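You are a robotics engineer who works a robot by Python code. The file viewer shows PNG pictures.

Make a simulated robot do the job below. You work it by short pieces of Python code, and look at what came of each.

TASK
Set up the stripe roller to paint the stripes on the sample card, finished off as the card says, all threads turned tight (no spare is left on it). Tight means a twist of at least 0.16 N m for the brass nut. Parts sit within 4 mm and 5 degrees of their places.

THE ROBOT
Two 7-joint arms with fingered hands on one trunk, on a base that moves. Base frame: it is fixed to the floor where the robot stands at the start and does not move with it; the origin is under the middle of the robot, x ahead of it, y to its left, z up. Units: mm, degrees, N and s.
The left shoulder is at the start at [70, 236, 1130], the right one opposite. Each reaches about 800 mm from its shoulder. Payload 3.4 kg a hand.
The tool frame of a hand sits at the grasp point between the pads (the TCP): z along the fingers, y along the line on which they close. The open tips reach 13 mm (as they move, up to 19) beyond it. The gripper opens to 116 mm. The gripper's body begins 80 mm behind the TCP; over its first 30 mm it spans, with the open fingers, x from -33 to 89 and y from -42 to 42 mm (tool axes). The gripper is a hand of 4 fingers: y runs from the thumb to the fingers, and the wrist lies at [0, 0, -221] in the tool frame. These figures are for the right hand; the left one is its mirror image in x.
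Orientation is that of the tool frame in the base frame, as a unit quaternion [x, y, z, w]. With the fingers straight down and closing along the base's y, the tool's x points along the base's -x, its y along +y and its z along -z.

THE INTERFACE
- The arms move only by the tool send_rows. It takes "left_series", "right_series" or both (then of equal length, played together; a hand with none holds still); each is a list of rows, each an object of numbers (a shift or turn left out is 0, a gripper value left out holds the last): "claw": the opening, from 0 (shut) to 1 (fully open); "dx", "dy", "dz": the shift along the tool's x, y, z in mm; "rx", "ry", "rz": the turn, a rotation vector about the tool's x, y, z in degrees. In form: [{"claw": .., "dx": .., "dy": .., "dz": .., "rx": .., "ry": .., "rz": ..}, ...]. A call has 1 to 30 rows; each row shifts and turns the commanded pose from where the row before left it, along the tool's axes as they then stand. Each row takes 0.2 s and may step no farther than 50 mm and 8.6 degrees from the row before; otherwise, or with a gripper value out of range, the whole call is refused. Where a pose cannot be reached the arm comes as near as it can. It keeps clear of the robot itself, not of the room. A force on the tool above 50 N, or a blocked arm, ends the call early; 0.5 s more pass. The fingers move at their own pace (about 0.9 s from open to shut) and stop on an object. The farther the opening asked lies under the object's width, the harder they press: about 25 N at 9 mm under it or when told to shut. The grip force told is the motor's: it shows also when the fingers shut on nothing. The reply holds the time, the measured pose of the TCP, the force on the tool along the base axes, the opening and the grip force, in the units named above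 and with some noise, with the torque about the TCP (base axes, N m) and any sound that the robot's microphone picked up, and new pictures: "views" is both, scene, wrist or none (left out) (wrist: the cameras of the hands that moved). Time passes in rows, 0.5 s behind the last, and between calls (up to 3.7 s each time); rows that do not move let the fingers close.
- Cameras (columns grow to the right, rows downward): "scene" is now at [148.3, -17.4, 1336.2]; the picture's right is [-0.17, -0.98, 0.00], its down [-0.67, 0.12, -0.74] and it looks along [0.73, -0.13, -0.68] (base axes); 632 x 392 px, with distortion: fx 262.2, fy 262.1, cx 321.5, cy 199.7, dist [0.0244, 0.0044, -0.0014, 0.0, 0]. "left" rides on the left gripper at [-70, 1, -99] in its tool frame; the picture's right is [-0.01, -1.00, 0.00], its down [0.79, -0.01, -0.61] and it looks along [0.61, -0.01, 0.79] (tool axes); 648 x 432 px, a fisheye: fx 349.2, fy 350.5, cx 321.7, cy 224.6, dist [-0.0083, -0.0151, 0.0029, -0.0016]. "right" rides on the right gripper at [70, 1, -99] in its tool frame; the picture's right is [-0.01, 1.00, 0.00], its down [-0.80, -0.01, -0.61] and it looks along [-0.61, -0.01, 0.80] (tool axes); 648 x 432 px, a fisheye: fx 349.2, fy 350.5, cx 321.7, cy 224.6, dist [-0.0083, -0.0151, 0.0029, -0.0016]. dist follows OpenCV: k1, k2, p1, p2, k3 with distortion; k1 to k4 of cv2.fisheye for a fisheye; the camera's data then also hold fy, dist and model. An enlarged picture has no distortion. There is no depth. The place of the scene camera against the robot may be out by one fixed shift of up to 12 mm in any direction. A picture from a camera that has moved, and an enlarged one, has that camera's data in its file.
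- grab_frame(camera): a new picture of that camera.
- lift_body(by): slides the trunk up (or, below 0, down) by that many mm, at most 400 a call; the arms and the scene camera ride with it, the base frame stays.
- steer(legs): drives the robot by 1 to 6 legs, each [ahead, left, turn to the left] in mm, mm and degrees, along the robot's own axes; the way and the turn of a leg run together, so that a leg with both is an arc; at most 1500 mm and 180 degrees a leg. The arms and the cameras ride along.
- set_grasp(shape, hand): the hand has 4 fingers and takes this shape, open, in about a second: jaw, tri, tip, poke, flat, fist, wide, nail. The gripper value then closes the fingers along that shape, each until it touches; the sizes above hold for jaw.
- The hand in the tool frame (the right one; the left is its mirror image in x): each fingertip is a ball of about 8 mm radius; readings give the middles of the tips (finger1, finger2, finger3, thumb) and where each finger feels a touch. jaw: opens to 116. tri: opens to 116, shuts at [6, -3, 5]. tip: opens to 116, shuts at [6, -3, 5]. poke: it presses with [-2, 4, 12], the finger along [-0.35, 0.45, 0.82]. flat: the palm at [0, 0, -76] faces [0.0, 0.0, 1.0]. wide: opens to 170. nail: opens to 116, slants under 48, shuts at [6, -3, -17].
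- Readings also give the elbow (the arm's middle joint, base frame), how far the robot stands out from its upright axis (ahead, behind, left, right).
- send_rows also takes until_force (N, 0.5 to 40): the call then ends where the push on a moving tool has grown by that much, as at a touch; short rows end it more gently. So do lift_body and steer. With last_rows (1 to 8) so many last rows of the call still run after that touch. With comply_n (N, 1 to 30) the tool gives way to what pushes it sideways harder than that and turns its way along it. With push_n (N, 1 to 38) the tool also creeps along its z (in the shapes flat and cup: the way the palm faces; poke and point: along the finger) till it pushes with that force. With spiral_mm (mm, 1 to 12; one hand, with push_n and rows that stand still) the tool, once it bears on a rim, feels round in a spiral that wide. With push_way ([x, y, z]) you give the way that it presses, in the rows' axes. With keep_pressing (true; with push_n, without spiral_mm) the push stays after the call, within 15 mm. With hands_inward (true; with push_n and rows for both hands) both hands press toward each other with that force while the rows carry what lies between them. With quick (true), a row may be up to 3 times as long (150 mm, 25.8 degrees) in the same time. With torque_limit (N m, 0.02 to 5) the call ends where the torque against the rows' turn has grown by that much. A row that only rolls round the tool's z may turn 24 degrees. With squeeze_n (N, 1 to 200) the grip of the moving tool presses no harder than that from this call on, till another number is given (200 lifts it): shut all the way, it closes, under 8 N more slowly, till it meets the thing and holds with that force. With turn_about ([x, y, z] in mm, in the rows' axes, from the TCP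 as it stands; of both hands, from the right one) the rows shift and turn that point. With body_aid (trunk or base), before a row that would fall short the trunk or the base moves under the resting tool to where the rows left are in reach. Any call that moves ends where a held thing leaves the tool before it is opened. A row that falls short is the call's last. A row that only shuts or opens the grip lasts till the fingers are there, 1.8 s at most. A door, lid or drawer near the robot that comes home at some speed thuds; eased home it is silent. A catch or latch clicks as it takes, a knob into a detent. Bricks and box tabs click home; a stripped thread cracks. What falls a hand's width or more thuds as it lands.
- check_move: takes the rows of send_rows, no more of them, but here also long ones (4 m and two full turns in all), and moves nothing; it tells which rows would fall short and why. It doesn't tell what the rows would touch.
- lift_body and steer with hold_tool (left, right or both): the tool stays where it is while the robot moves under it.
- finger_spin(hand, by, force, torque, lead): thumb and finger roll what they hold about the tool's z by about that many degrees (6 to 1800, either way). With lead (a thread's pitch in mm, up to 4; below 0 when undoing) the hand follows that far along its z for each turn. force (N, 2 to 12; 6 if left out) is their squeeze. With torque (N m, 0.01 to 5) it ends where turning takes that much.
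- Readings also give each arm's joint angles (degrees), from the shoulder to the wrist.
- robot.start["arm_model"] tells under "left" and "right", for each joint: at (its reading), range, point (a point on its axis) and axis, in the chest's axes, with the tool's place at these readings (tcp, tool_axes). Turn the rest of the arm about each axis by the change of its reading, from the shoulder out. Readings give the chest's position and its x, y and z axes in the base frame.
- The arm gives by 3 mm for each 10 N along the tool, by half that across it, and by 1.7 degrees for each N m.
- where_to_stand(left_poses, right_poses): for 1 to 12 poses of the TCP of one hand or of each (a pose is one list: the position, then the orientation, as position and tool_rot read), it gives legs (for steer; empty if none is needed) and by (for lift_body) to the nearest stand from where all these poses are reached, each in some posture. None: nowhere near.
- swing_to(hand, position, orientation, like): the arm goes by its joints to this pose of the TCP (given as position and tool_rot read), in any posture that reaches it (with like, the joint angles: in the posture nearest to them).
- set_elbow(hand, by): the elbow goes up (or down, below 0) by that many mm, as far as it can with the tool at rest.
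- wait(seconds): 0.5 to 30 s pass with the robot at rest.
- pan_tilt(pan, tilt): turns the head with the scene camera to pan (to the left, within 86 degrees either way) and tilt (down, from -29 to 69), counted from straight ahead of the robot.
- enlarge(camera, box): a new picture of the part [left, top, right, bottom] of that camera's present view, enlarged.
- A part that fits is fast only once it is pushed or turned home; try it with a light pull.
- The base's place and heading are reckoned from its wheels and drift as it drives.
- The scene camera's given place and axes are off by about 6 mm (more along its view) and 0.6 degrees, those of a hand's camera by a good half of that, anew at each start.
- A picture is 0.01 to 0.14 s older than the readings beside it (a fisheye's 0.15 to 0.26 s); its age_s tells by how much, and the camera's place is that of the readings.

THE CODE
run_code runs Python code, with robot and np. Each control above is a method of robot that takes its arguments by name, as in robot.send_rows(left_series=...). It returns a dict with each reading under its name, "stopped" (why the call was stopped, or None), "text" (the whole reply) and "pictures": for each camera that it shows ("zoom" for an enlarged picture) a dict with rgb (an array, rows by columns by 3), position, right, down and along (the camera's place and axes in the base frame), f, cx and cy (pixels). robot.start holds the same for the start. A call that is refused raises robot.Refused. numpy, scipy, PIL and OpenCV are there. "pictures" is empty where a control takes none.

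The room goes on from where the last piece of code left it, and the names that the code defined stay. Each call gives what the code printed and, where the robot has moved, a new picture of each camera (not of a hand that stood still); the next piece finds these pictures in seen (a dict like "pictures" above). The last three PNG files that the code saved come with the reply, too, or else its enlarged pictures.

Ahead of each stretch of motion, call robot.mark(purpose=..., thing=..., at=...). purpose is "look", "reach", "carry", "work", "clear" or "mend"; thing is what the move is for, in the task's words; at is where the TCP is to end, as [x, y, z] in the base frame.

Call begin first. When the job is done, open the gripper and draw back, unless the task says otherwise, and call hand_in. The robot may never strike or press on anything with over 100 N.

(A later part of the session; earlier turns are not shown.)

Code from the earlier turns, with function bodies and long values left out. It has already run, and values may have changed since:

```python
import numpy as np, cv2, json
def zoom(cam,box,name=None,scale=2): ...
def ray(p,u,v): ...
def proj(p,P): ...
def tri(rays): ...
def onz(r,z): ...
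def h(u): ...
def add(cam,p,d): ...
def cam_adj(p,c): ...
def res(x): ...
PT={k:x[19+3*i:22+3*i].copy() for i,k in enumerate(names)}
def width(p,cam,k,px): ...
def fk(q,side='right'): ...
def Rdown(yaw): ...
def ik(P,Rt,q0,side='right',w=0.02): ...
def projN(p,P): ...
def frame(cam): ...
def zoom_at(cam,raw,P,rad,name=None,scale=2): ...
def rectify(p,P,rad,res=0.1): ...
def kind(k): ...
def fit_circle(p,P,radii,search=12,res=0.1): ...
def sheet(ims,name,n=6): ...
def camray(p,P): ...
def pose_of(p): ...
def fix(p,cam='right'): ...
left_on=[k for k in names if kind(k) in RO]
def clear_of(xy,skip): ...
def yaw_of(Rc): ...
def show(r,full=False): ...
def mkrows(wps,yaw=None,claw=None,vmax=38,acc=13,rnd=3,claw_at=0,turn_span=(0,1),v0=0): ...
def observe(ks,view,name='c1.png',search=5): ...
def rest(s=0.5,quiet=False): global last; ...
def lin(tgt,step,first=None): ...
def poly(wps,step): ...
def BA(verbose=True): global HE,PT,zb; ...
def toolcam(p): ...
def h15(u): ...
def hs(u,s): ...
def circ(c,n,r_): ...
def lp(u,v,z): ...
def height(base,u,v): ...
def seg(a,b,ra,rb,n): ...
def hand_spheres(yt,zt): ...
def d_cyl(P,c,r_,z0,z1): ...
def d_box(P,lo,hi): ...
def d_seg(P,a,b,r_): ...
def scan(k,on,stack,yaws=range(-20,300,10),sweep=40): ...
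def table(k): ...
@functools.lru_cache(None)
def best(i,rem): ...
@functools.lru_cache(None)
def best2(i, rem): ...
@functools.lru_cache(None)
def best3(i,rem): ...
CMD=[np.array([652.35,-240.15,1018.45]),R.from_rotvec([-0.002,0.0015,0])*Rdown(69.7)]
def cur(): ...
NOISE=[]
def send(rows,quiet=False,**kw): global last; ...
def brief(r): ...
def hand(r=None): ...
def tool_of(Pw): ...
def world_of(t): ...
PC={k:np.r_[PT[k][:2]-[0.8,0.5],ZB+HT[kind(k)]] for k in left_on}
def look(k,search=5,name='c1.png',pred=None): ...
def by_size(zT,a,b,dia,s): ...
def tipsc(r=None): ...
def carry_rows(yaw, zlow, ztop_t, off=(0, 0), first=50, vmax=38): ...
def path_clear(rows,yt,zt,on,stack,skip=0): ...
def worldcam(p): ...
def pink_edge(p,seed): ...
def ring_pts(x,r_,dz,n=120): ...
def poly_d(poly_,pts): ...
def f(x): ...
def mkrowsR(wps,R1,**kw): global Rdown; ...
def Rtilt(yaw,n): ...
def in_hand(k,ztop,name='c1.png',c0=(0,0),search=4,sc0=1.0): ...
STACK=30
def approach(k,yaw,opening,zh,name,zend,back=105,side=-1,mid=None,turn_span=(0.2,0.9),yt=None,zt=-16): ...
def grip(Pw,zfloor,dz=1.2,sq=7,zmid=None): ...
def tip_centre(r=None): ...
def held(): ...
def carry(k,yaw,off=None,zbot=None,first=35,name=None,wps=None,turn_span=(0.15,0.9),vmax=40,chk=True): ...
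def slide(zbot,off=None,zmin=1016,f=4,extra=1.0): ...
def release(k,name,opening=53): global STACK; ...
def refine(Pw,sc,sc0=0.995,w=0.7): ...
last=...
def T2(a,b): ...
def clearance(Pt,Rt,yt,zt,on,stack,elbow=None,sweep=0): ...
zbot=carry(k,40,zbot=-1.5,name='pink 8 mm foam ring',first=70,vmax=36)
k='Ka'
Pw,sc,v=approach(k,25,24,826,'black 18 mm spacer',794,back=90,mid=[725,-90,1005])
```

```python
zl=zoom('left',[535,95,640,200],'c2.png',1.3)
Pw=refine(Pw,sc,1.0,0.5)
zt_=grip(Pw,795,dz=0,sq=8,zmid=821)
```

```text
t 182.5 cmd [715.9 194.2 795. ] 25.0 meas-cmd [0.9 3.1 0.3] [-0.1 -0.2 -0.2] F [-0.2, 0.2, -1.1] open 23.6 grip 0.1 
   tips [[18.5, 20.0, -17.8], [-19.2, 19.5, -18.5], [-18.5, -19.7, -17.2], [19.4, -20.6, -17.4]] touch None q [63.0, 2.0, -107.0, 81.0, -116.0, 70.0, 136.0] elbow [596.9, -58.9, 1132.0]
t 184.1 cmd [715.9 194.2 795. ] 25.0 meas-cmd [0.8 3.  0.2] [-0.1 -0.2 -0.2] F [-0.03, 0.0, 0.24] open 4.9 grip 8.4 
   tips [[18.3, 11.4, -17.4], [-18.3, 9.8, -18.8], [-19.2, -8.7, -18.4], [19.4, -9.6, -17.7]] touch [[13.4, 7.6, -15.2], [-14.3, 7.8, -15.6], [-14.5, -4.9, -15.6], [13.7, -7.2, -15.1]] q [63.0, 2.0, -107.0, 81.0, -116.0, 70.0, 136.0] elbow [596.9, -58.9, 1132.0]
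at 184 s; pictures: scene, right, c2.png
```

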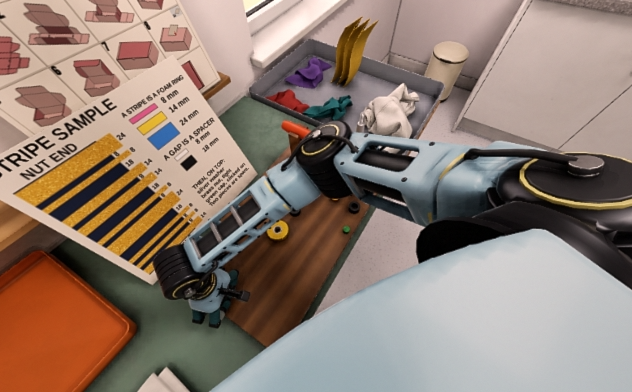

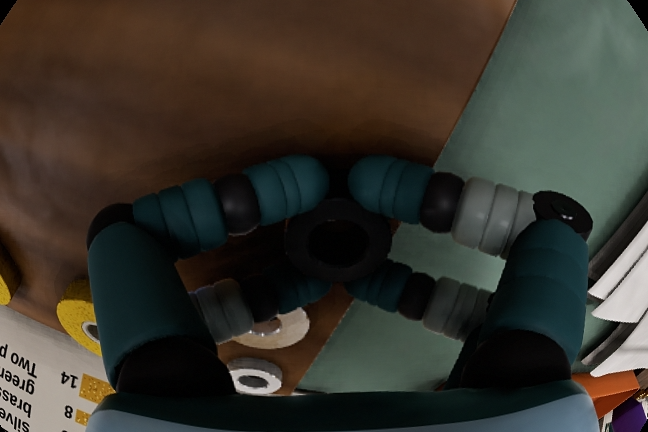

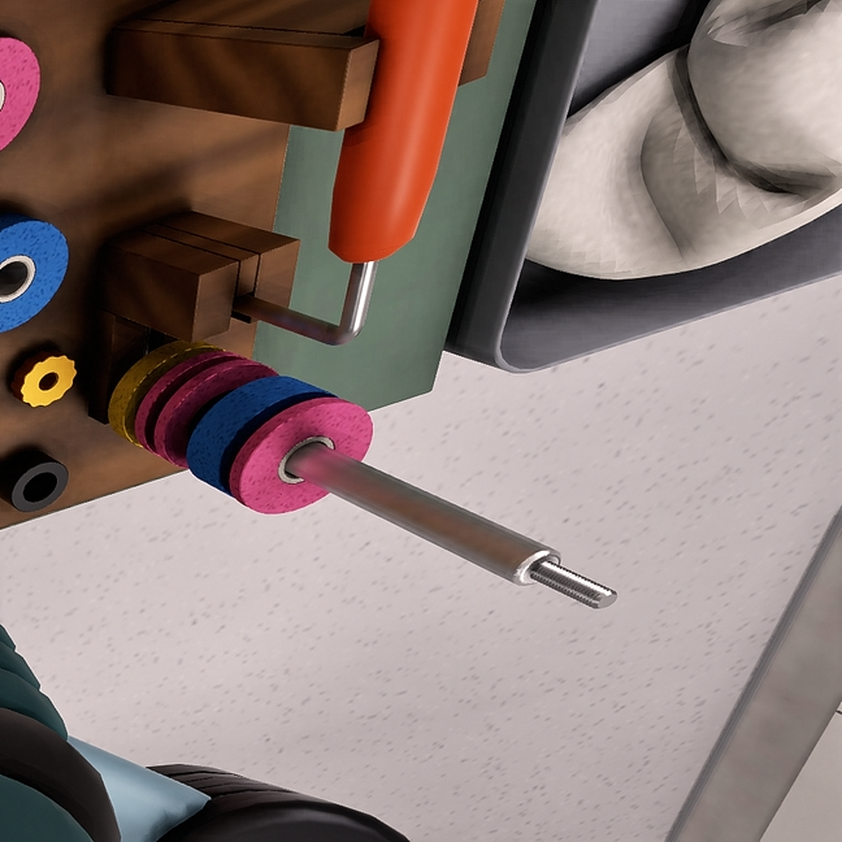

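```python
def zon(p,u,v,s,axis):
    o_,d_=ray(p,hs(u,s),hs(v,s)); t=((np.array(axis)-o_[:2])@d_[:2])/(d_[:2]@d_[:2]); return (o_+t*d_).round(1)
Lf=fix(zl,'left'); print([zon(Lf,u,v,1.3,[654,-238.5]) for u,v in[(305,460),(540,567),(608,597)]],STACK)
assert held()
zbot=carry(k,32,name='black 18 mm spacer')
if held(): slide(zbot)
```

```text
[array([ 652.8, -237.6,  926.6]), array([ 653.7, -238.2, 1046.4]), array([ 654.1, -238.6, 1073.3])] 104
rows 22 clear (15.8, 'shaft', [656.0, -230.0, 1084.0]) off [0.32 0.73]
t 189.4 cmd [ 652.7 -240.2 1050. ] 32.0 meas-cmd [-2.  -0.7 -0.5] [-0.2 -0.3 -0.2] F [-0.1, 0.8, -0.1] open 5.7 grip 5.6 
   tips [[19.8, 10.2, -19.5], [-19.1, 10.1, -18.6], [-19.2, -8.7, -18.4], [18.6, -8.4, -18.6]] touch [[13.8, 6.6, -18.4], [-14.5, 6.0, -18.7], [-14.4, -6.3, -17.9], [13.3, -6.2, -18.6]] q [90.0, 83.0, -88.0, 113.0, -90.0, 91.0, 72.0] elbow [347.3, -280.6, 1266.4]
t 191.5 cmd [ 652.4 -240.5 1016. ] 32.0 meas-cmd [ 0.5  0.7 -0.2] [-0.2 -0.2 -0.2] F [0.0, 0.7, 0.2] open 5.2 grip 6.3 
   tips [[19.8, 10.2, -19.5], [-19.1, 10.1, -18.6], [-19.2, -8.7, -18.4], [18.6, -8.4, -18.6]] touch [[14.1, 6.7, -17.5], [-13.8, 5.9, -18.1], [-13.9, -6.7, -17.8], [13.2, -6.5, -18.0]] q [86.0, 83.0, -90.0, 113.0, -92.0, 86.0, 72.0] elbow [345.7, -281.4, 1258.6]
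at 192 s; pictures: scene, right
```

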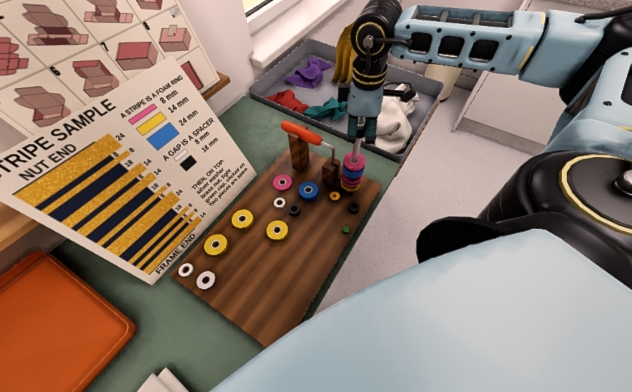

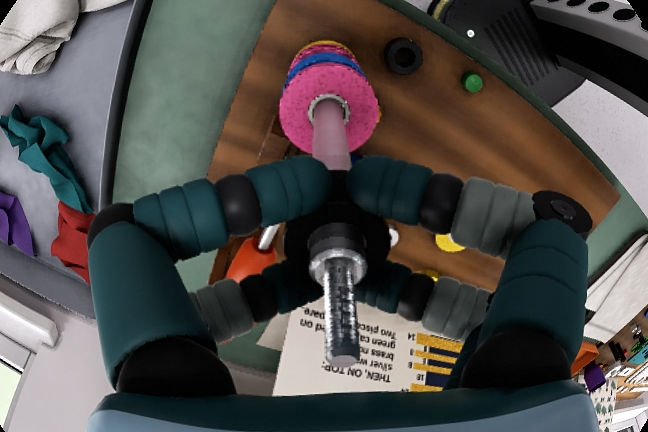

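```python
release('Ka','black 18 mm spacer')
k='Ya'; PC[k][:2]+=[1,-1]; Pw,sc,v=approach(k,40,53,828,'yellow 14 mm foam ring',799,back=100,zt=-10)
```

```text
t 192.9 cmd [ 652.4 -240.5 1016. ] 32.0 meas-cmd [ 0.5  0.6 -0.1] [-0.2 -0.3 -0.2] F [-0.1, 0.13, 0.15] open 52.8 grip 0.1 
rows 18 clear (16.2, 'Ya', [824.0, 115.0, 828.0])
t 197.3 cmd [825.6 114.4 828. ] 40.0 meas-cmd [-0.3  0.6  3.4] [-0.1 -0.1 -0. ] F [0.08, 0.04, -0.08] open 52.9 grip 0.0 
   tips [[18.3, 33.8, -9.8], [-19.0, 32.4, -10.4], [-18.8, -32.8, -9.1], [19.1, -32.2, -9.8]] touch None q [70.0, 4.0, -102.0, 64.0, -103.0, 69.0, 98.0] elbow [611.2, -75.6, 1167.7]
look Ya [825.5 113.6 814. ] d [-0.1 -0.8] scale 0.976 score 1.16
at 197 s; pictures: scene, right, c1.png
```

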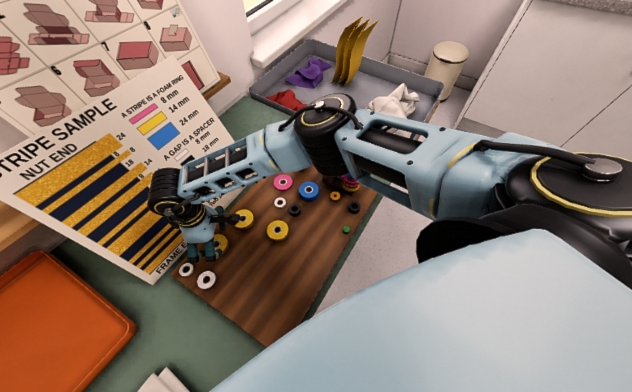

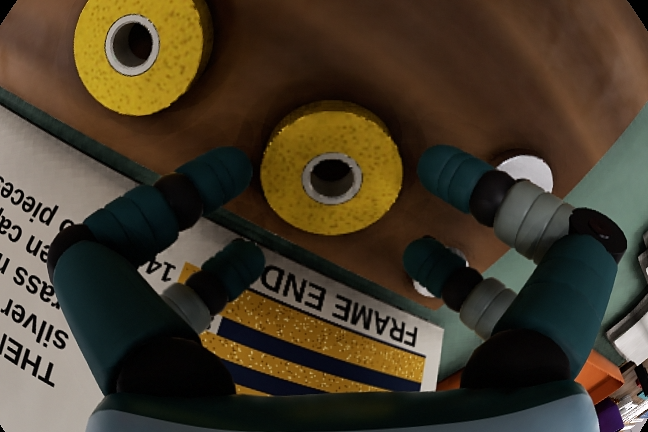

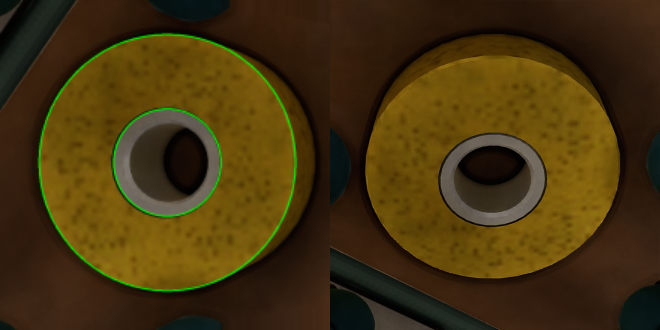

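```python
Pw=refine(Pw,sc,0.997,0.9); print(Pw)
zt_=grip(Pw,791,dz=2.5,sq=8,zmid=822)
ih=in_hand(k,-17.5,name='c1.png')
t=np.array(last['right_touch']) if held() and all(last['right_touch']) else None
if t is not None and ih[1][2]<tipsc()[2]-2:
    zbot=carry(k,32,zbot=-3.2,name='yellow 14 mm foam ring',first=60)
    if held(): slide(zbot)
```

```text
[826.45607066 114.51046035 811.80020057]
t 199.7 cmd [826.5 114.5 799.5] 40.0 meas-cmd [1.  1.6 0. ] [ 0.  -0.1 -0. ] F [1.2, -0.4, 1.1] open 52.9 grip 0.1 | STOP stopped in row 9 (right hand): the force on the tool changed by as muc
   tips [[18.3, 33.8, -9.8], [-19.0, 32.4, -10.4], [-18.8, -32.8, -9.1], [19.1, -32.2, -9.8]] touch [None, [-17.9, 32.8, -1.9], None, None] q [66.0, 1.0, -103.0, 57.0, -104.0, 66.0, 95.0] elbow [604.7, -56.3, 1150.0]
t 200.6 cmd [826.5 114.5 797. ] 40.0 meas-cmd [-0.4  1.9 -0.6] [-0.1 -0.1 -0. ] F [0.33, 0.04, 0.34] open 46.7 grip 8.2 
   tips [[18.2, 26.0, -13.5], [-18.8, 29.2, -13.1], [-19.7, -27.0, -13.2], [19.1, -26.8, -13.4]] touch [[15.6, 22.3, -14.0], [-16.4, 23.0, -13.2], [-16.2, -21.9, -14.3], [16.1, -22.1, -14.1]] q [66.0, 1.0, -103.0, 56.0, -104.0, 66.0, 95.0] elbow [609.3, -59.3, 1147.8]
in hand Ya [ -0.6   0.  -17.5] scale 0.991 by size [ -1.22   0.04 -16.75] score 1.06
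rows 21 clear (12.9, 'shaft', [664.0, -212.0, 1086.0]) off [-0.61  0.35]
t 206.0 cmd [ 651.7 -240.4 1051.8] 32.0 meas-cmd [-0.4  2.6 -1.8] [ 0.1 -0.3  0.3] F [0.4, -0.6, 0.6] open 46.4 grip 8.2 
   tips [[18.2, 26.0, -13.5], [-18.8, 29.2, -13.1], [-19.1, -26.4, -14.1], [19.1, -26.8, -13.4]] touch [[15.6, 21.5, -13.8], [-15.9, 22.9, -13.2], [-17.8, -22.2, -13.6], [16.1, -22.3, -14.6]] q [90.0, 83.0, -89.0, 114.0, -90.0, 90.0, 72.0] elbow [346.0, -281.9, 1268.5]
t 208.2 cmd [ 651.8 -240.5 1016. ] 32.0 meas-cmd [-0.4  2.7 -3.8] [ 0.2 -0.3  0.3] F [0.2, -0.5, -0.6] open 46.7 grip 8.0 
   tips [[18.2, 26.0, -13.5], [-18.6, 28.2, -13.8], [-18.7, -27.1, -13.4], [19.1, -26.8, -13.4]] touch [[15.5, 21.2, -13.7], [-15.5, 23.6, -14.7], [-17.1, -22.6, -12.7], [16.3, -21.8, -14.2]] q [86.0, 83.0, -91.0, 113.0, -93.0, 85.0, 72.0] elbow [347.0, -280.7, 1261.1]
at 208 s; pictures: scene, right, c1.png
```

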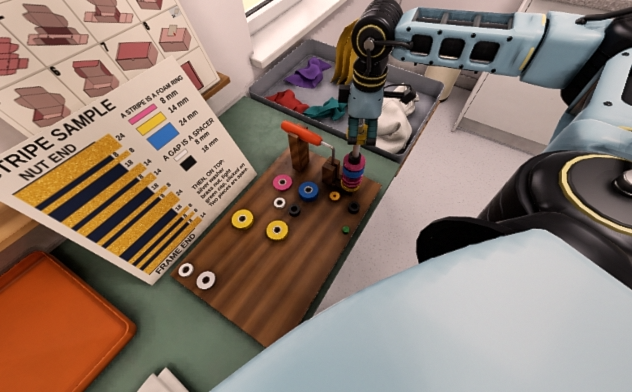

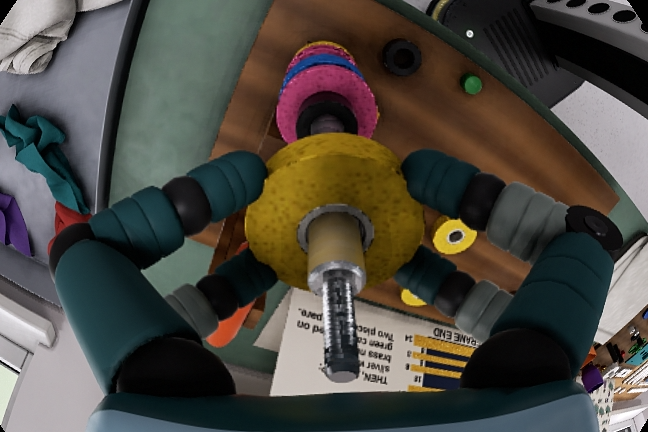

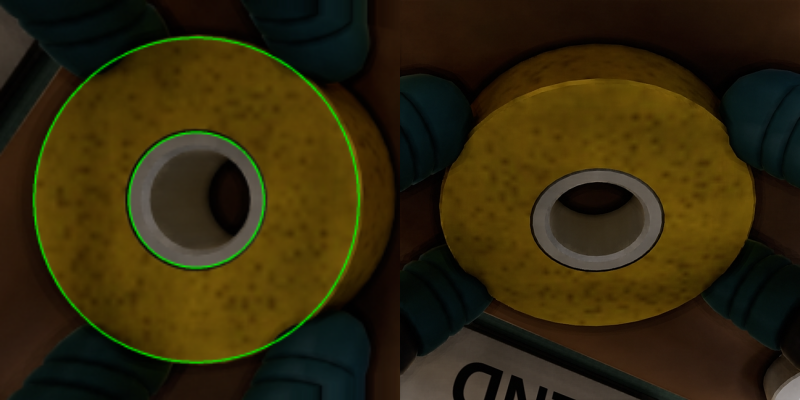

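```python
def rezero():
    d=(NOISE[-1][2]+NOISE[-2][2])/2+0.7
    if abs(d)>0.8: CMD[0][2]+=d*0.85; print('z rezero',round(d*0.85,1))
rezero()
release('Ya','yellow 14 mm foam ring',opening=58)
k='Wa'; PC[k][:2]+=[1,-1]
print({y:(round(v[0],1),v[1]) for y,v in scan(k,left_on,STACK,yaws=range(10,60,5)).items()})
Pw,sc,v=approach(k,28,22,817,'white 8 mm spacer',791,back=100)
```

```text
z rezero -1.8
t 209.4 cmd [ 651.8 -240.5 1014.2] 32.0 meas-cmd [-0.5  2.8 -1.9] [ 0.1 -0.3  0.2] F [0.11, -0.17, 0.04] open 58.1 grip 0.1 
{10: (14.7, 'washer'), 15: (14.4, 'washer'), 20: (12.4, 'washer'), 25: (10.5, 'washer'), 30: (8.8, 'washer'), 35: (7.2, 'washer'), 40: (5.6, 'washer'), 45: (4.2, 'washer'), 50: (2.4, 'card'), 55: (0.0, 'card')}
rows 20 clear (16.9, 'Wa', [836.0, 201.0, 817.0])
t 214.2 cmd [835.7 200.9 817. ] 28.0 meas-cmd [-0.2  3.5  3.4] [-0.1 -0.  -0.2] F [-0.13, 0.11, -0.27] open 22.0 grip 0.1 
   tips [[18.9, 18.8, -16.6], [-18.3, 19.3, -16.4], [-19.0, -19.5, -16.9], [18.7, -19.4, -17.1]] touch None q [66.0, -16.0, -102.0, 41.0, -102.0, 69.0, 108.0] elbow [613.7, 24.4, 1157.6]
look Wa [834.2 198.  808. ] d [-1.5 -2.9] scale 0.982 score 0.86
at 214 s; pictures: scene, right, c1.png
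```

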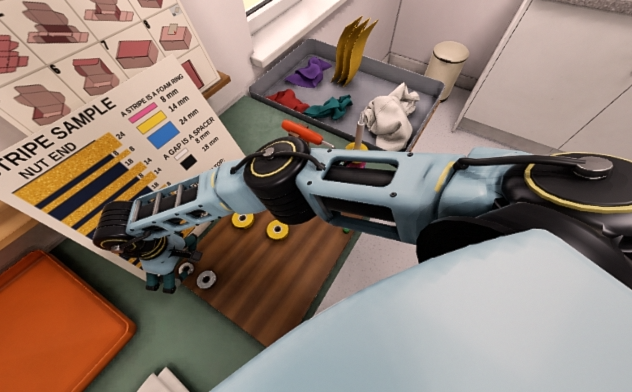

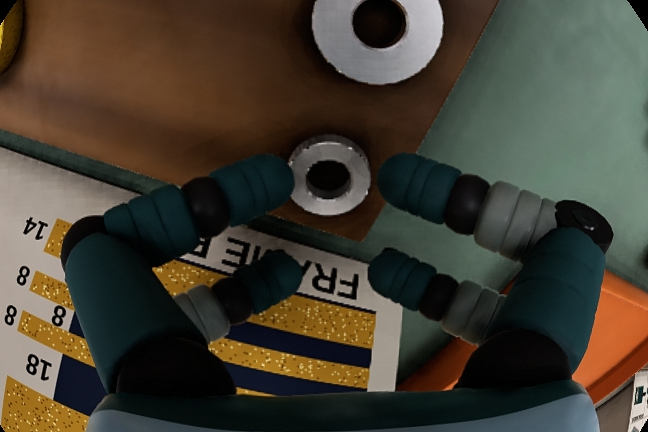

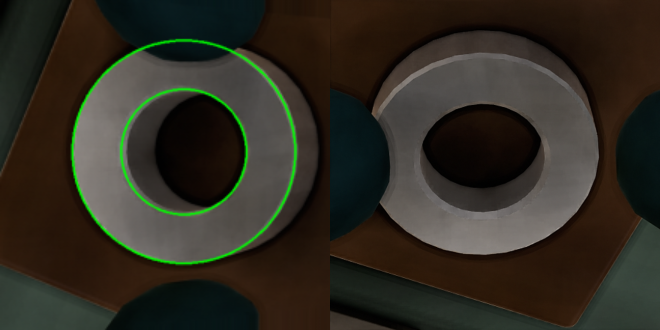

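```python
Pw=refine(Pw,sc,1.0,0.9); print(Pw)
dz0=NOISE[-1][2]
zt_=grip(Pw,783,dz=1.0,sq=7); CMD[0][2]-=0.7*dz0
t=last.get('right_touch')
if held() and all(t):
    zbot=carry(k,30,zbot=-7.0,name='white 8 mm spacer',first=60)
    if held(): slide(zbot)
```

```text
[835.1509734  198.54176003 806.20847118]
t 216.9 cmd [835.2 198.5 792.4] 28.0 meas-cmd [1.1 2.  0. ] [ 0.   0.  -0.2] F [0.2, 0.2, 0.1] open 21.3 grip 0.0 | STOP stopped in row 8 (right hand): the force on the tool changed by as muc
    {'right hand out of reach, approached as far as the arm can': "row 8 (row 8: the arm would meet the robot's body; short by 5.0 mm and 0.0 degrees)"}
   tips [[18.9, 18.8, -16.6], [-18.8, 19.3, -18.3], [-19.0, -19.5, -16.9], [18.8, -19.5, -17.0]] touch None q [62.0, -19.0, -103.0, 32.0, -102.0, 66.0, 103.0] elbow [601.7, 42.6, 1141.9]
t 218.3 cmd [835.2 198.5 791.4] 28.0 meas-cmd [ 1.1  3.3 -2. ] [-0.1 -0.  -0.2] F [-0.34, -0.16, 2.84] open 7.3 grip 7.2 
   tips [[18.6, 10.3, -19.0], [-19.1, 11.2, -19.1], [-18.8, -9.5, -19.4], [19.3, -10.1, -19.8]] touch [[14.2, 6.6, -17.5], [-13.8, 6.9, -18.2], [-14.3, -6.8, -16.5], [14.1, -6.2, -16.8]] q [62.0, -20.0, -103.0, 30.0, -102.0, 66.0, 102.0] elbow [602.2, 46.9, 1140.1]
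rows 23 clear (14.9, 'shaft', [657.0, -230.0, 1082.0]) off [-0.04  0.48]
t 224.0 cmd [ 652.2 -240.2 1048. ] 30.0 meas-cmd [-2.1  1.4 -0.8] [ 0.1 -0.1 -0.5] F [0.2, -0.5, -0.3] open 6.3 grip 7.1 
   tips [[18.6, 10.3, -19.0], [-19.2, 10.0, -18.7], [-18.8, -9.5, -19.4], [19.3, -10.1, -19.8]] touch [[14.7, 6.3, -14.2], [-15.0, 7.0, -15.4], [-14.1, -6.8, -13.8], [13.9, -5.4, -13.3]] q [90.0, 83.0, -89.0, 113.0, -89.0, 91.0, 74.0] elbow [346.1, -282.5, 1267.4]
t 226.0 cmd [ 652.2 -239.9 1016. ] 30.0 meas-cmd [-0.4  1.8  1. ] [ 0.3 -0.2 -0.5] F [0.9, -0.6, 1.1] open 6.3 grip 7.5 
   tips [[18.6, 10.3, -19.0], [-19.2, 10.0, -18.7], [-18.8, -9.5, -19.4], [19.3, -10.1, -19.8]] touch [[14.4, 6.5, -14.1], [-14.0, 7.7, -14.7], [-13.8, -6.7, -13.2], [13.2, -6.4, -12.7]] q [87.0, 83.0, -91.0, 113.0, -92.0, 86.0, 74.0] elbow [346.2, -283.0, 1261.7]
at 226 s; pictures: scene, right
```

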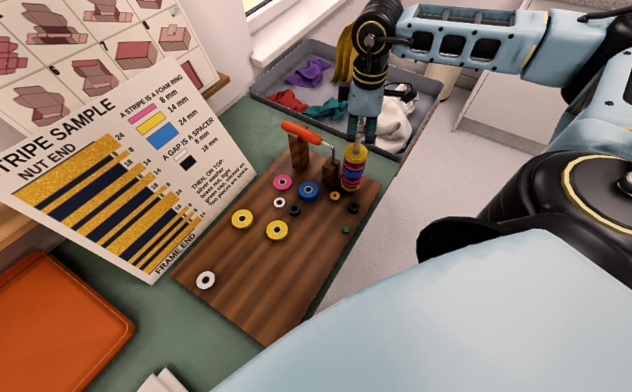

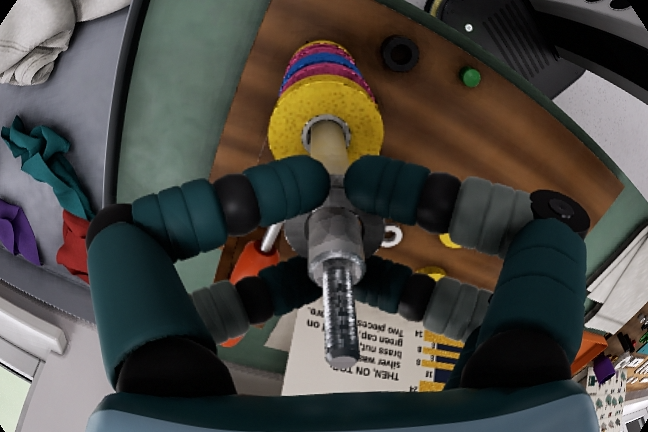

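```python
print(left_on,STACK)
for spare in('Yb','Yc'):
    print('spare',spare)
    for j,rem in [('Kc',['Bb','Pc','We','nut','cap','Kd']),('Pc',['Bb','We','nut','cap','Kd']),('We',['Bb','nut']),('Bb',['nut','Kd','cap'])]:
        print(j,{y:(round(float(v[0])),v[1]) for y,v in scan(j,rem+[spare],190,yaws=range(0,301,5),sweep=150 if j in('Bb','Pc') else 60).items() if v[0]>(1 if j=='Pc' else 5) and (j!='We' or y>200)})
```

```text
['Bb', 'Kc', 'Kd', 'Pc', 'We', 'Yb', 'Yc', 'cap', 'nut', 'washer'] 136
spare Yb
Kc {90: (6, 'We'), 95: (8, 'We'), 100: (7, 'We'), 270: (6, 'We'), 275: (8, 'We'), 280: (7, 'We')}
Pc {240: (2, 'Bb')}
We {205: (15, 'Bb'), 210: (19, 'Bb'), 215: (23, 'Bb'), 220: (26, 'Bb'), 225: (29, 'Bb'), 230: (32, 'Bb'), 235: (33, 'Bb'), 240: (35, 'Bb'), 245: (33, 'Bb'), 250: (31, 'Bb'), 255: (28, 'Bb'), 260: (25, 'Bb'), 265: (22, 'Bb'), 270: (18, 'Bb'), 275: (14, 'Bb'), 280: (10, 'Bb'), 285: (5, 'Bb')}
Bb {265: (8, 'post'), 270: (8, 'handle'), 275: (7, 'handle'), 280: (6, 'handle'), 285: (7, 'handle'), 290: (7, 'handle'), 295: (7, 'mid')}
spare Yc
Kc {90: (6, 'We'), 95: (8, 'We'), 100: (7, 'We'), 270: (6, 'We'), 275: (8, 'We'), 280: (7, 'We')}
Pc {240: (2, 'Bb')}
We {205: (6, 'Yc'), 210: (7, 'Yc'), 215: (8, 'Yc'), 220: (8, 'Yc'), 225: (7, 'Yc'), 230: (6, 'Yc'), 235: (6, 'Yc'), 240: (5, 'Yc'), 245: (6, 'Yc'), 250: (7, 'Yc'), 255: (8, 'Yc'), 260: (10, 'Yc'), 265: (13, 'Yc'), 270: (16, 'Yc'), 275: (14, 'Bb'), 280: (10, 'Bb'), 285: (5, 'Bb')}
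Bb {265: (8, 'post'), 270: (8, 'handle'), 275: (7, 'handle'), 280: (6, 'handle'), 285: (7, 'handle'), 290: (7, 'handle'), 295: (7, 'mid')}
at 226 s; pictures: none, as the robot has not moved
```

```python
release('Wa','white 8 mm spacer')
k='Yc'; PC[k][1]-=1
cl=scan(k,left_on,STACK,yaws=range(30,100,5)); print({y:(round(v[0],1),v[1]) for y,v in cl.items()})
yb=max(cl,key=lambda y:cl[y][0])
Pw,sc,v=approach(k,yb,53,828,'yellow 14 mm foam ring',799,back=90,mid=[722,-90,1000],zt=-10,turn_span=(0.25,0.9))
```

```text
t 227.6 cmd [ 652.2 -239.9 1016. ] 30.0 meas-cmd [-0.7  2.1  0.8] [ 0.3 -0.2 -0.5] F [0.15, -0.3, 0.13] open 52.3 grip 0.0 
{30: (-1.2, 'Kc'), 35: (0.5, 'Kc'), 40: (3.2, 'Kc'), 45: (6.6, 'Kc'), 50: (10.6, 'Kc'), 55: (14.0, 'We'), 60: (14.1, 'We'), 65: (15.0, 'We'), 70: (16.3, 'Yb'), 75: (13.7, 'Yb'), 80: (11.9, 'Yb'), 85: (10.8, 'Yb'), 90: (10.4, 'Yb'), 95: (10.6, 'Yb')}
rows 15 clear (15.2, 'Yc', [722.0, -9.0, 828.0])
t 231.4 cmd [727.7  -9.4 828. ] 70.0 meas-cmd [-0.4  0.3  2. ] [ 0.2 -0.4 -0.4] F [0.04, -0.09, -0.15] open 52.5 grip 0.1 
   tips [[19.4, 31.9, -11.9], [-19.8, 31.5, -10.6], [-19.2, -32.4, -11.3], [19.1, -32.1, -11.3]] touch None q [72.0, 37.0, -106.0, 100.0, -111.0, 66.0, 73.0] elbow [535.5, -210.2, 1182.2]
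look Yc [728.3 -10.5 814. ] d [ 0.6 -1.1] scale 0.979 score 1.18
at 231 s; pictures: scene, right, c1.png
```

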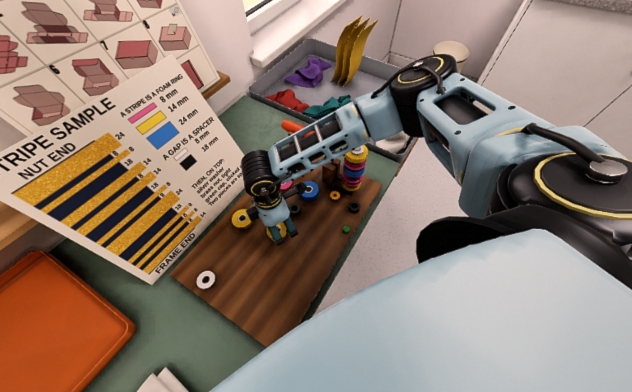

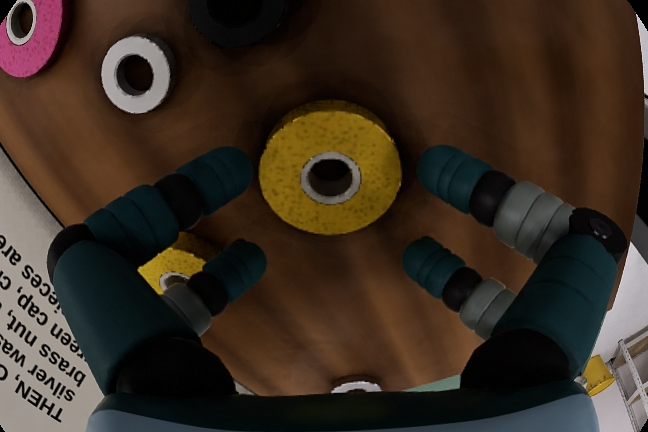

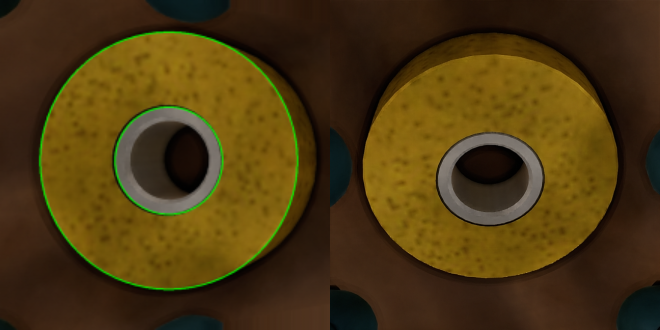

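```python
Pw=refine(Pw,sc,0.997,0.9); print(Pw)
zt_=grip(Pw,791,dz=2.0,sq=8,zmid=822)
ih=in_hand(k,-17.5,name='c1.png')
if held() and all(last['right_touch']) and ih[1][2]<tipsc()[2]-2:
    zbot=carry(k,80,zbot=-3.2,name='yellow 14 mm foam ring',first=60)
    if held(): slide(zbot)
```

```text
[728.67949062  -9.41875418 812.12024668]
t 233.8 cmd [728.7  -9.4 799.1] 70.0 meas-cmd [1.4 3.4 0. ] [ 0.  -0.3 -0.4] F [-0.4, -0.1, 1.6] open 52.6 grip 0.1 | STOP stopped in row 9 (right hand): the force on the tool changed by as muc
   tips [[18.9, 33.1, -10.0], [-19.3, 33.4, -9.9], [-19.2, -32.4, -11.3], [19.1, -32.1, -11.3]] touch [[20.3, 33.9, -0.6], [-17.6, 33.7, -1.7], None, None] q [68.0, 34.0, -107.0, 94.0, -112.0, 63.0, 72.0] elbow [537.0, -198.2, 1165.3]
t 234.6 cmd [728.7  -9.4 797.1] 70.0 meas-cmd [-1.3  2.1  0.7] [ 0.2 -0.4 -0.4] F [0.18, -0.24, -0.38] open 47.0 grip 8.0 
   tips [[19.1, 28.2, -12.7], [-18.9, 29.6, -13.1], [-19.1, -26.6, -14.4], [18.5, -27.4, -13.4]] touch [[16.6, 22.8, -12.6], [-15.9, 23.4, -13.7], [-15.8, -22.2, -14.0], [15.5, -22.0, -14.5]] q [68.0, 34.0, -107.0, 94.0, -113.0, 63.0, 72.0] elbow [536.7, -199.0, 1166.7]
in hand Yc [  0.4   0.3 -17.5] scale 0.985 by size [ -0.62   0.37 -16.25] score 1.11
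rows 19 clear (18.1, 'shaft', [661.0, -221.0, 1087.0]) off [-0.11  0.95]
t 239.4 cmd [ 652.9 -240.1 1051.8] 80.0 meas-cmd [0.1 0.3 0.7] [-0.  -0.3  0. ] F [-0.5, 0.1, -0.4] open 46.9 grip 7.7 
   tips [[19.1, 28.2, -12.7], [-19.0, 28.2, -12.8], [-19.1, -26.6, -14.4], [18.5, -27.4, -13.4]] touch [[14.9, 22.4, -13.3], [-16.6, 23.5, -13.2], [-16.2, -21.9, -14.2], [16.1, -22.1, -13.8]] q [92.0, 83.0, -90.0, 113.0, -89.0, 92.0, 24.0] elbow [347.8, -283.5, 1264.1]
t 241.5 cmd [ 652.6 -239.8 1016. ] 80.0 meas-cmd [-0.4  3.4  2.5] [-0.  -0.3  0. ] F [-0.3, -0.9, 0.1] open 47.0 grip 8.0 
   tips [[19.1, 28.2, -12.7], [-19.0, 28.2, -12.8], [-18.8, -27.6, -12.7], [18.5, -27.4, -13.4]] touch [[16.1, 23.3, -13.2], [-16.9, 22.5, -12.8], [-15.5, -22.3, -14.8], [15.7, -22.1, -13.7]] q [88.0, 83.0, -92.0, 114.0, -92.0, 86.0, 24.0] elbow [347.1, -284.2, 1259.1]
at 242 s; pictures: scene, right, c1.png
```

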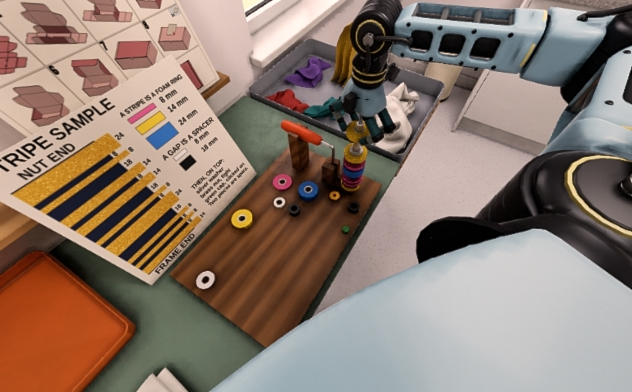

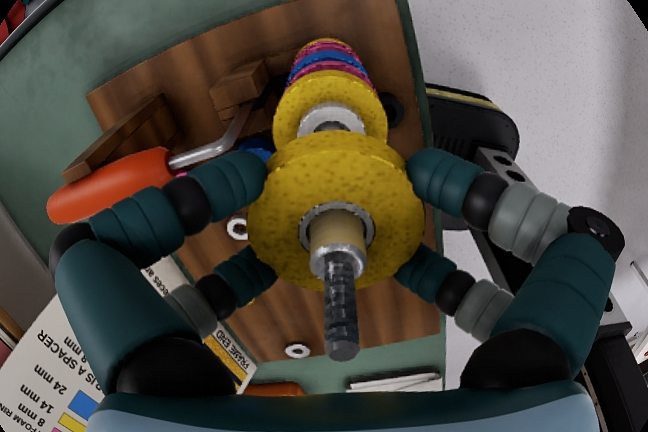

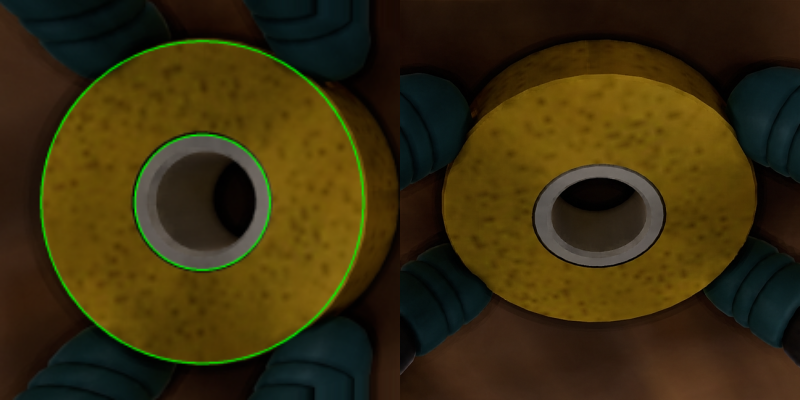

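```python
rezero()
release('Yc','yellow 14 mm foam ring',opening=58)
k='Kc'; PC[k][1]-=1
Pw,sc,v=approach(k,95,24,826,'black 18 mm spacer',794,back=135,turn_span=(0.3,0.9))
```

```text
z rezero 2.0
t 242.8 cmd [ 652.6 -239.8 1018. ] 80.0 meas-cmd [ 1.5  2.8 -1.6] [-0.  -0.3  0. ] F [0.1, -0.4, 0.06] open 58.0 grip 0.1 
rows 14 clear (16.1, 'Kc', [731.0, -83.0, 826.0])
t 245.7 cmd [731.7 -83.8 826. ] 95.0 meas-cmd [-0.5  4.3 -1.8] [ 0.3 -0.2 -0.1] F [0.35, -0.34, -0.89] open 24.6 grip 0.1 
   tips [[19.4, 19.9, -17.3], [-19.5, 21.2, -17.3], [-19.0, -20.5, -16.9], [18.1, -20.9, -16.5]] touch None q [72.0, 45.0, -106.0, 96.0, -108.0, 63.0, 36.0] elbow [507.6, -232.9, 1191.4]
look Kc [733.4 -87.3 818. ] d [ 1.8 -3.6] scale 0.994 score 0.54
at 246 s; pictures: scene, right, c1.png
```

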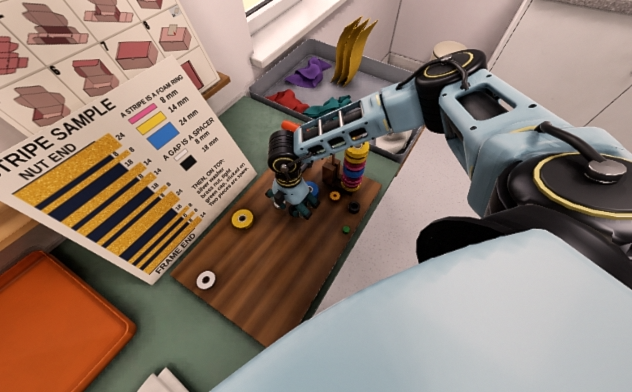

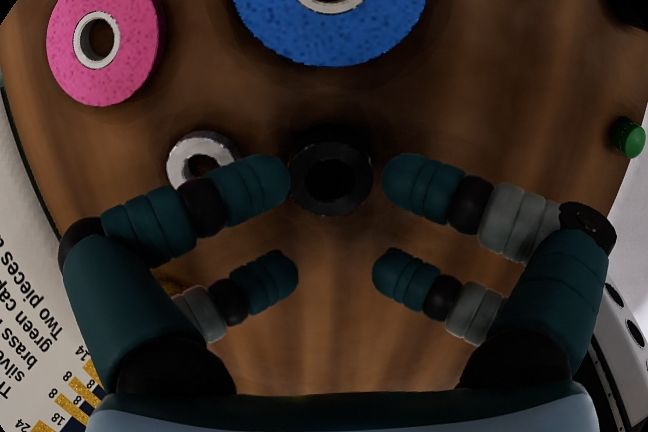

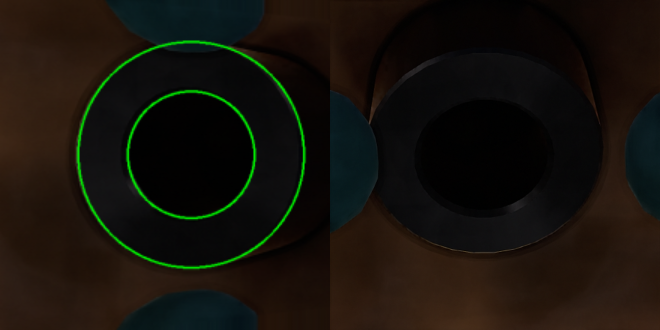

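```python
zt_=grip(Pw,795,dz=0,sq=8,zmid=821)
assert held()
zbot=carry(k,215,name='black 18 mm spacer',first=60,turn_span=(0.12,0.95))
if held(): slide(zbot)
```

```text
t 247.9 cmd [733.4 -87.3 795. ] 95.0 meas-cmd [0.3 0.9 0.5] [ 0.3 -0.1 -0.2] F [0.2, 0.9, -0.2] open 24.6 grip 0.1 
   tips [[19.4, 19.9, -17.3], [-19.5, 21.2, -17.3], [-19.0, -20.5, -16.9], [18.1, -20.9, -16.5]] touch None q [68.0, 43.0, -106.0, 90.0, -108.0, 60.0, 33.0] elbow [510.2, -223.0, 1176.7]
t 249.5 cmd [733.4 -87.3 795. ] 95.0 meas-cmd [0.3 0.8 0.5] [ 0.3 -0.3 -0.2] F [0.16, 0.1, 0.05] open 7.0 grip 7.8 
   tips [[19.0, 9.8, -19.2], [-18.7, 11.8, -19.4], [-19.2, -9.3, -19.1], [19.1, -10.0, -17.6]] touch [[13.7, 6.7, -14.6], [-13.7, 6.8, -17.4], [-14.4, -6.6, -14.9], [13.3, -7.0, -17.5]] q [68.0, 43.0, -106.0, 90.0, -108.0, 60.0, 33.0] elbow [510.2, -223.0, 1176.7]
rows 27 clear (9.8, 'Bb', [733.0, -87.0, 811.0]) off [-0.17  0.58]
t 255.3 cmd [ 651.8 -239.2 1050. ] -145.0 meas-cmd [-0.8  2.  -2.7] [-0.   0.1 -0.1] F [-0.4, -0.5, 0.5] open 6.6 grip 8.0 
   tips [[19.0, 9.8, -19.2], [-18.7, 11.8, -19.4], [-19.2, -9.3, -19.1], [19.1, -10.0, -17.6]] touch [[14.4, 7.7, -15.1], [-14.0, 7.2, -17.1], [-13.9, -6.3, -14.6], [14.4, -7.0, -16.8]] q [93.0, 83.0, -92.0, 114.0, -90.0, 90.0, -111.0] elbow [342.5, -281.5, 1266.2]
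t 257.5 cmd [ 651.8 -239.2 1016. ] -145.0 meas-cmd [-0.9  2.3 -0.4] [ 0.1  0.  -0.2] F [0.2, -2.6, 0.7] open 6.6 grip 8.3 
   tips [[19.0, 9.8, -19.2], [-18.7, 11.8, -19.4], [-18.8, -9.0, -19.7], [19.1, -10.0, -17.6]] touch [[13.4, 6.9, -13.2], [-14.4, 6.8, -15.7], [-13.7, -6.2, -14.9], [14.2, -5.7, -17.2]] q [89.0, 83.0, -94.0, 114.0, -92.0, 85.0, -110.0] elbow [348.1, -283.4, 1265.2]
at 257 s; pictures: scene, right
```

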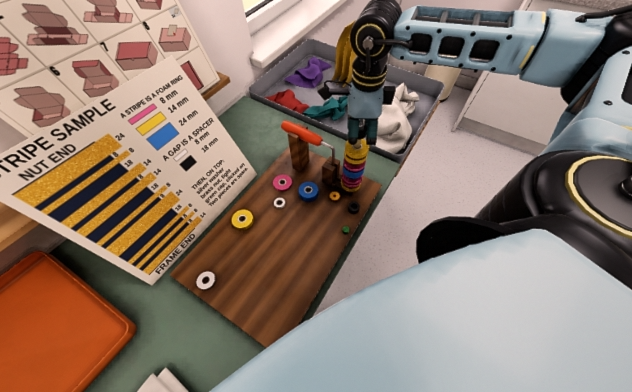

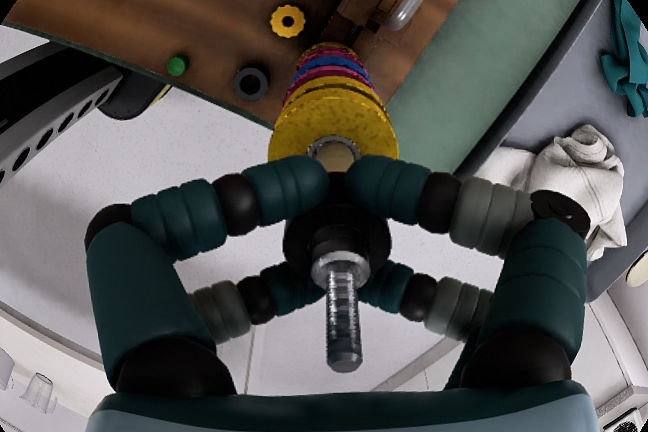

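```python
SHC=np.array([652.0,-240.4])
def hand_spheres(yt,zt):
    S=[]
    for sx in(-19,19):
        for sy in(-1,1):
            f=np.clip((33-yt)/23,0,1)
            tip=[sx,sy*yt,zt]; dip=[sx,sy*(yt+11.3+2.5*f),zt-12+3*f]; pip=[sx,sy*(72.5-13*f),-43+6*f]; mcp=[sx,sy*27,-80]
            S+=seg(tip,dip,7.7,8.8,4)+seg(dip,pip,8.8,11,6)[1:]+seg(pip,mcp,11.5,12,6)[1:]
    nf=len(S)
    for z in(-88,-100,-112):
        for x in(-21,0,21):
            for y in(-30,-10,10,30): S.append(np.array([x,y,z,12.]))
    for z in(-100,-110,-120): S.append(np.array([-46,0,z,11.]))
    for z in(-92,-112):
        for y in(-14,0,14):
            for x in (60,77): S.append(np.array([x,y,z,12.]))
    for z in(-140,-160,-180): S.append(np.array([0,0,z,33.]))
    return np.array(S),nf
on=[j for j in left_on if j!='Pc']; Pt=np.r_[PT['Pc'][:2],800.3]
for y in list(range(232,252,2))+list(range(280,304,3)):
    a=clearance(Pt,Rdown(y),33,-10,on,176,sweep=40); b=clearance(Pt,Rdown(y),33,-10,[],176,sweep=170); print(y,(round(a[0],1),a[1]),(round(b[0],1),b[1]))
zs=zoom('scene',[265,110,375,220],'c2.png',1.8); zl=zoom('left',[480,20,600,125],'c1.png',1.3)
```

```text
232 (6.4, 'We') (-1.4, 'handle')
234 (6.0, 'We') (0.1, 'handle')
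236 (5.7, 'We') (1.6, 'handle')
238 (5.1, 'Bb') (3.4, 'handle')
240 (3.5, 'Bb') (5.3, 'handle')
242 (2.0, 'Bb') (7.4, 'handle')
244 (0.6, 'Bb') (9.6, 'handle')
246 (-0.6, 'Bb') (9.9, 'post')
248 (-1.6, 'Bb') (9.2, 'post')
250 (-2.4, 'Bb') (8.6, 'post')
280 (0.1, 'Bb') (6.5, 'post')
283 (-0.1, 'Bb') (7.0, 'post')
286 (-1.7, 'Bb') (7.6, 'post')
289 (-2.9, 'Bb') (8.3, 'post')
292 (-3.5, 'Bb') (9.1, 'post')
295 (-3.8, 'Bb') (10.2, 'post')
298 (-3.9, 'Bb') (11.5, 'post')
301 (-4.0, 'Bb') (12.5, 'handle')
at 257 s; pictures: c2.png, c1.png
```

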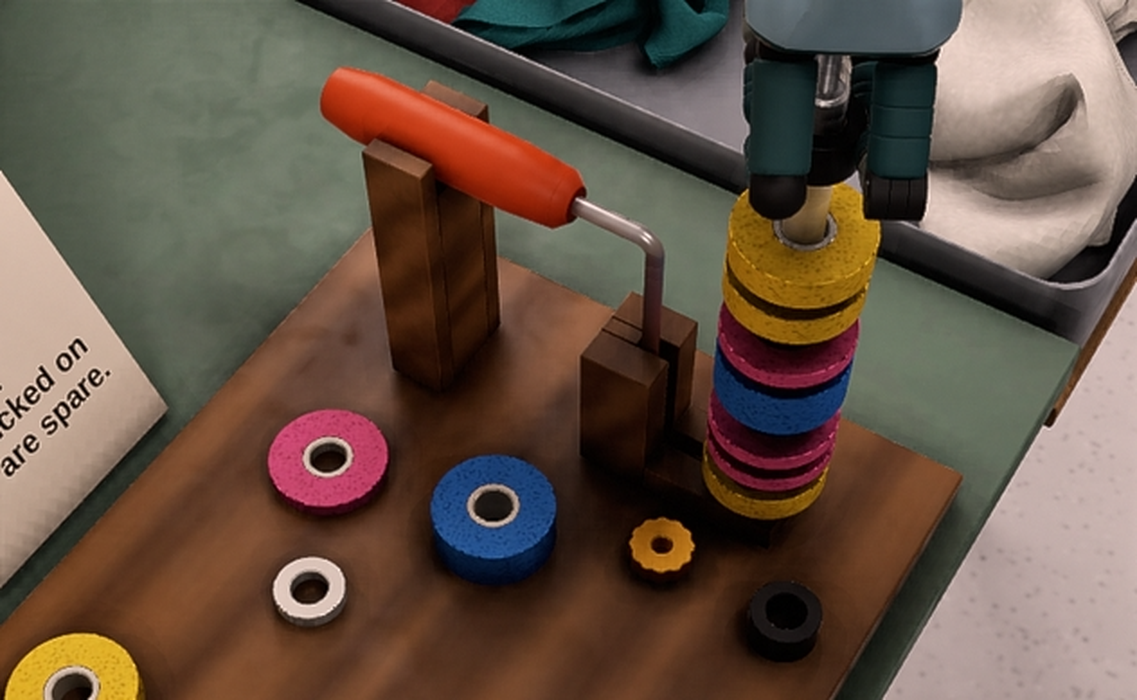

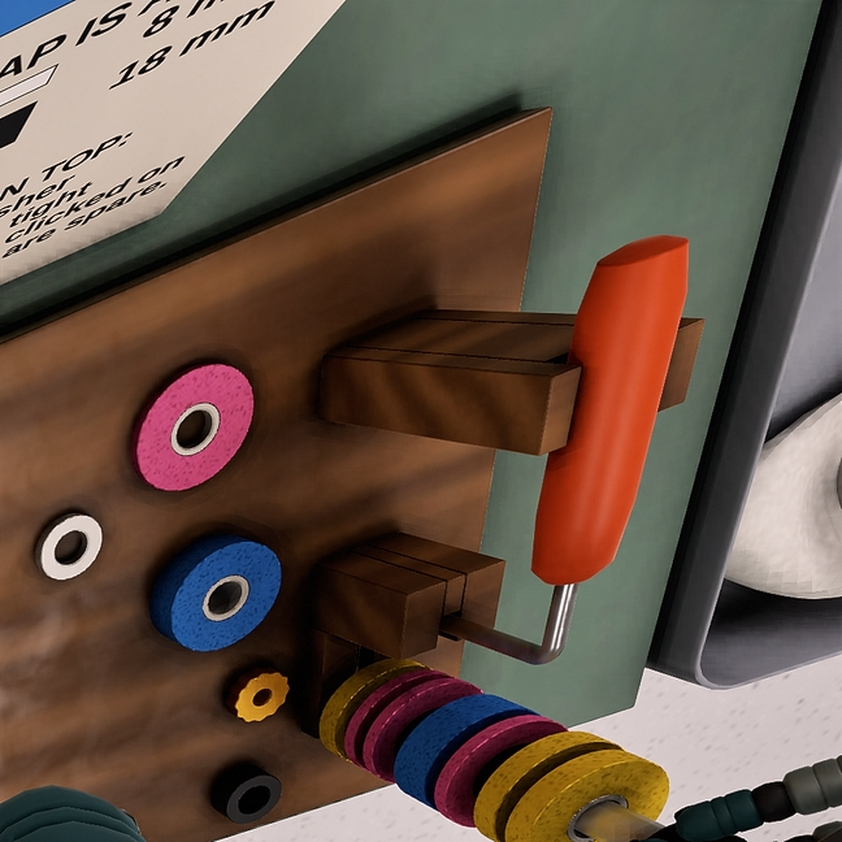

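```python
release('Kc','black 18 mm spacer')
k='Pc'; PC[k][1]-=1.5; P0,Rc=cur(); tg=np.r_[PC[k][:2],822]
rows=mkrows([P0+Rc.apply([90,0,-12]),[tg[0]-8,tg[1]+32,1010],[tg[0],tg[1]+26,862],tg],yaw=238,turn_span=(0.2,0.6),vmax=34)+[{},{}]
c=path_clear(rows,33,-10,left_on,STACK,skip=1); print(len(rows),c,path_clear(rows,33,-10,[],0,skip=6)); assert c[0]>6
robot.mark(purpose='reach',thing='pink 8 mm foam ring',at=[float(tg[0]),float(tg[1]),797])
send(rows); hand(); Pw,sc,v=look(k)
zs=zoom('scene',[250,100,375,220],'c2.png',1.5)
```

```text
t 258.8 cmd [ 651.8 -239.2 1016. ] -145.0 meas-cmd [-1.3  2.6 -0.4] [ 0.   0.  -0.1] F [0.28, -0.99, 0.37] open 52.6 grip 0.1 
16 (10.1, 'post', [820.0, -135.0, 822.0]) (10.1, 'post', [820.0, -135.0, 822.0])
t 262.3 cmd [ 822.8 -137.5  822. ] -122.0 meas-cmd [ 0.2  4.  -2. ] [ 0.1 -0.2 -0.1] F [0.27, -0.26, -0.33] open 52.8 grip 0.0 
   tips [[18.4, 33.6, -10.1], [-18.9, 31.5, -11.5], [-18.8, -32.2, -11.1], [19.3, -32.8, -10.5]] touch None q [72.0, 32.0, -102.0, 64.0, -95.0, 63.0, -130.0] elbow [552.3, -189.3, 1181.8]
look Pc [ 824.1 -140.   808. ] d [ 1.3 -2.5] scale 1.006 score 1.19
at 262 s; pictures: scene, right, c1.png, c2.png
```

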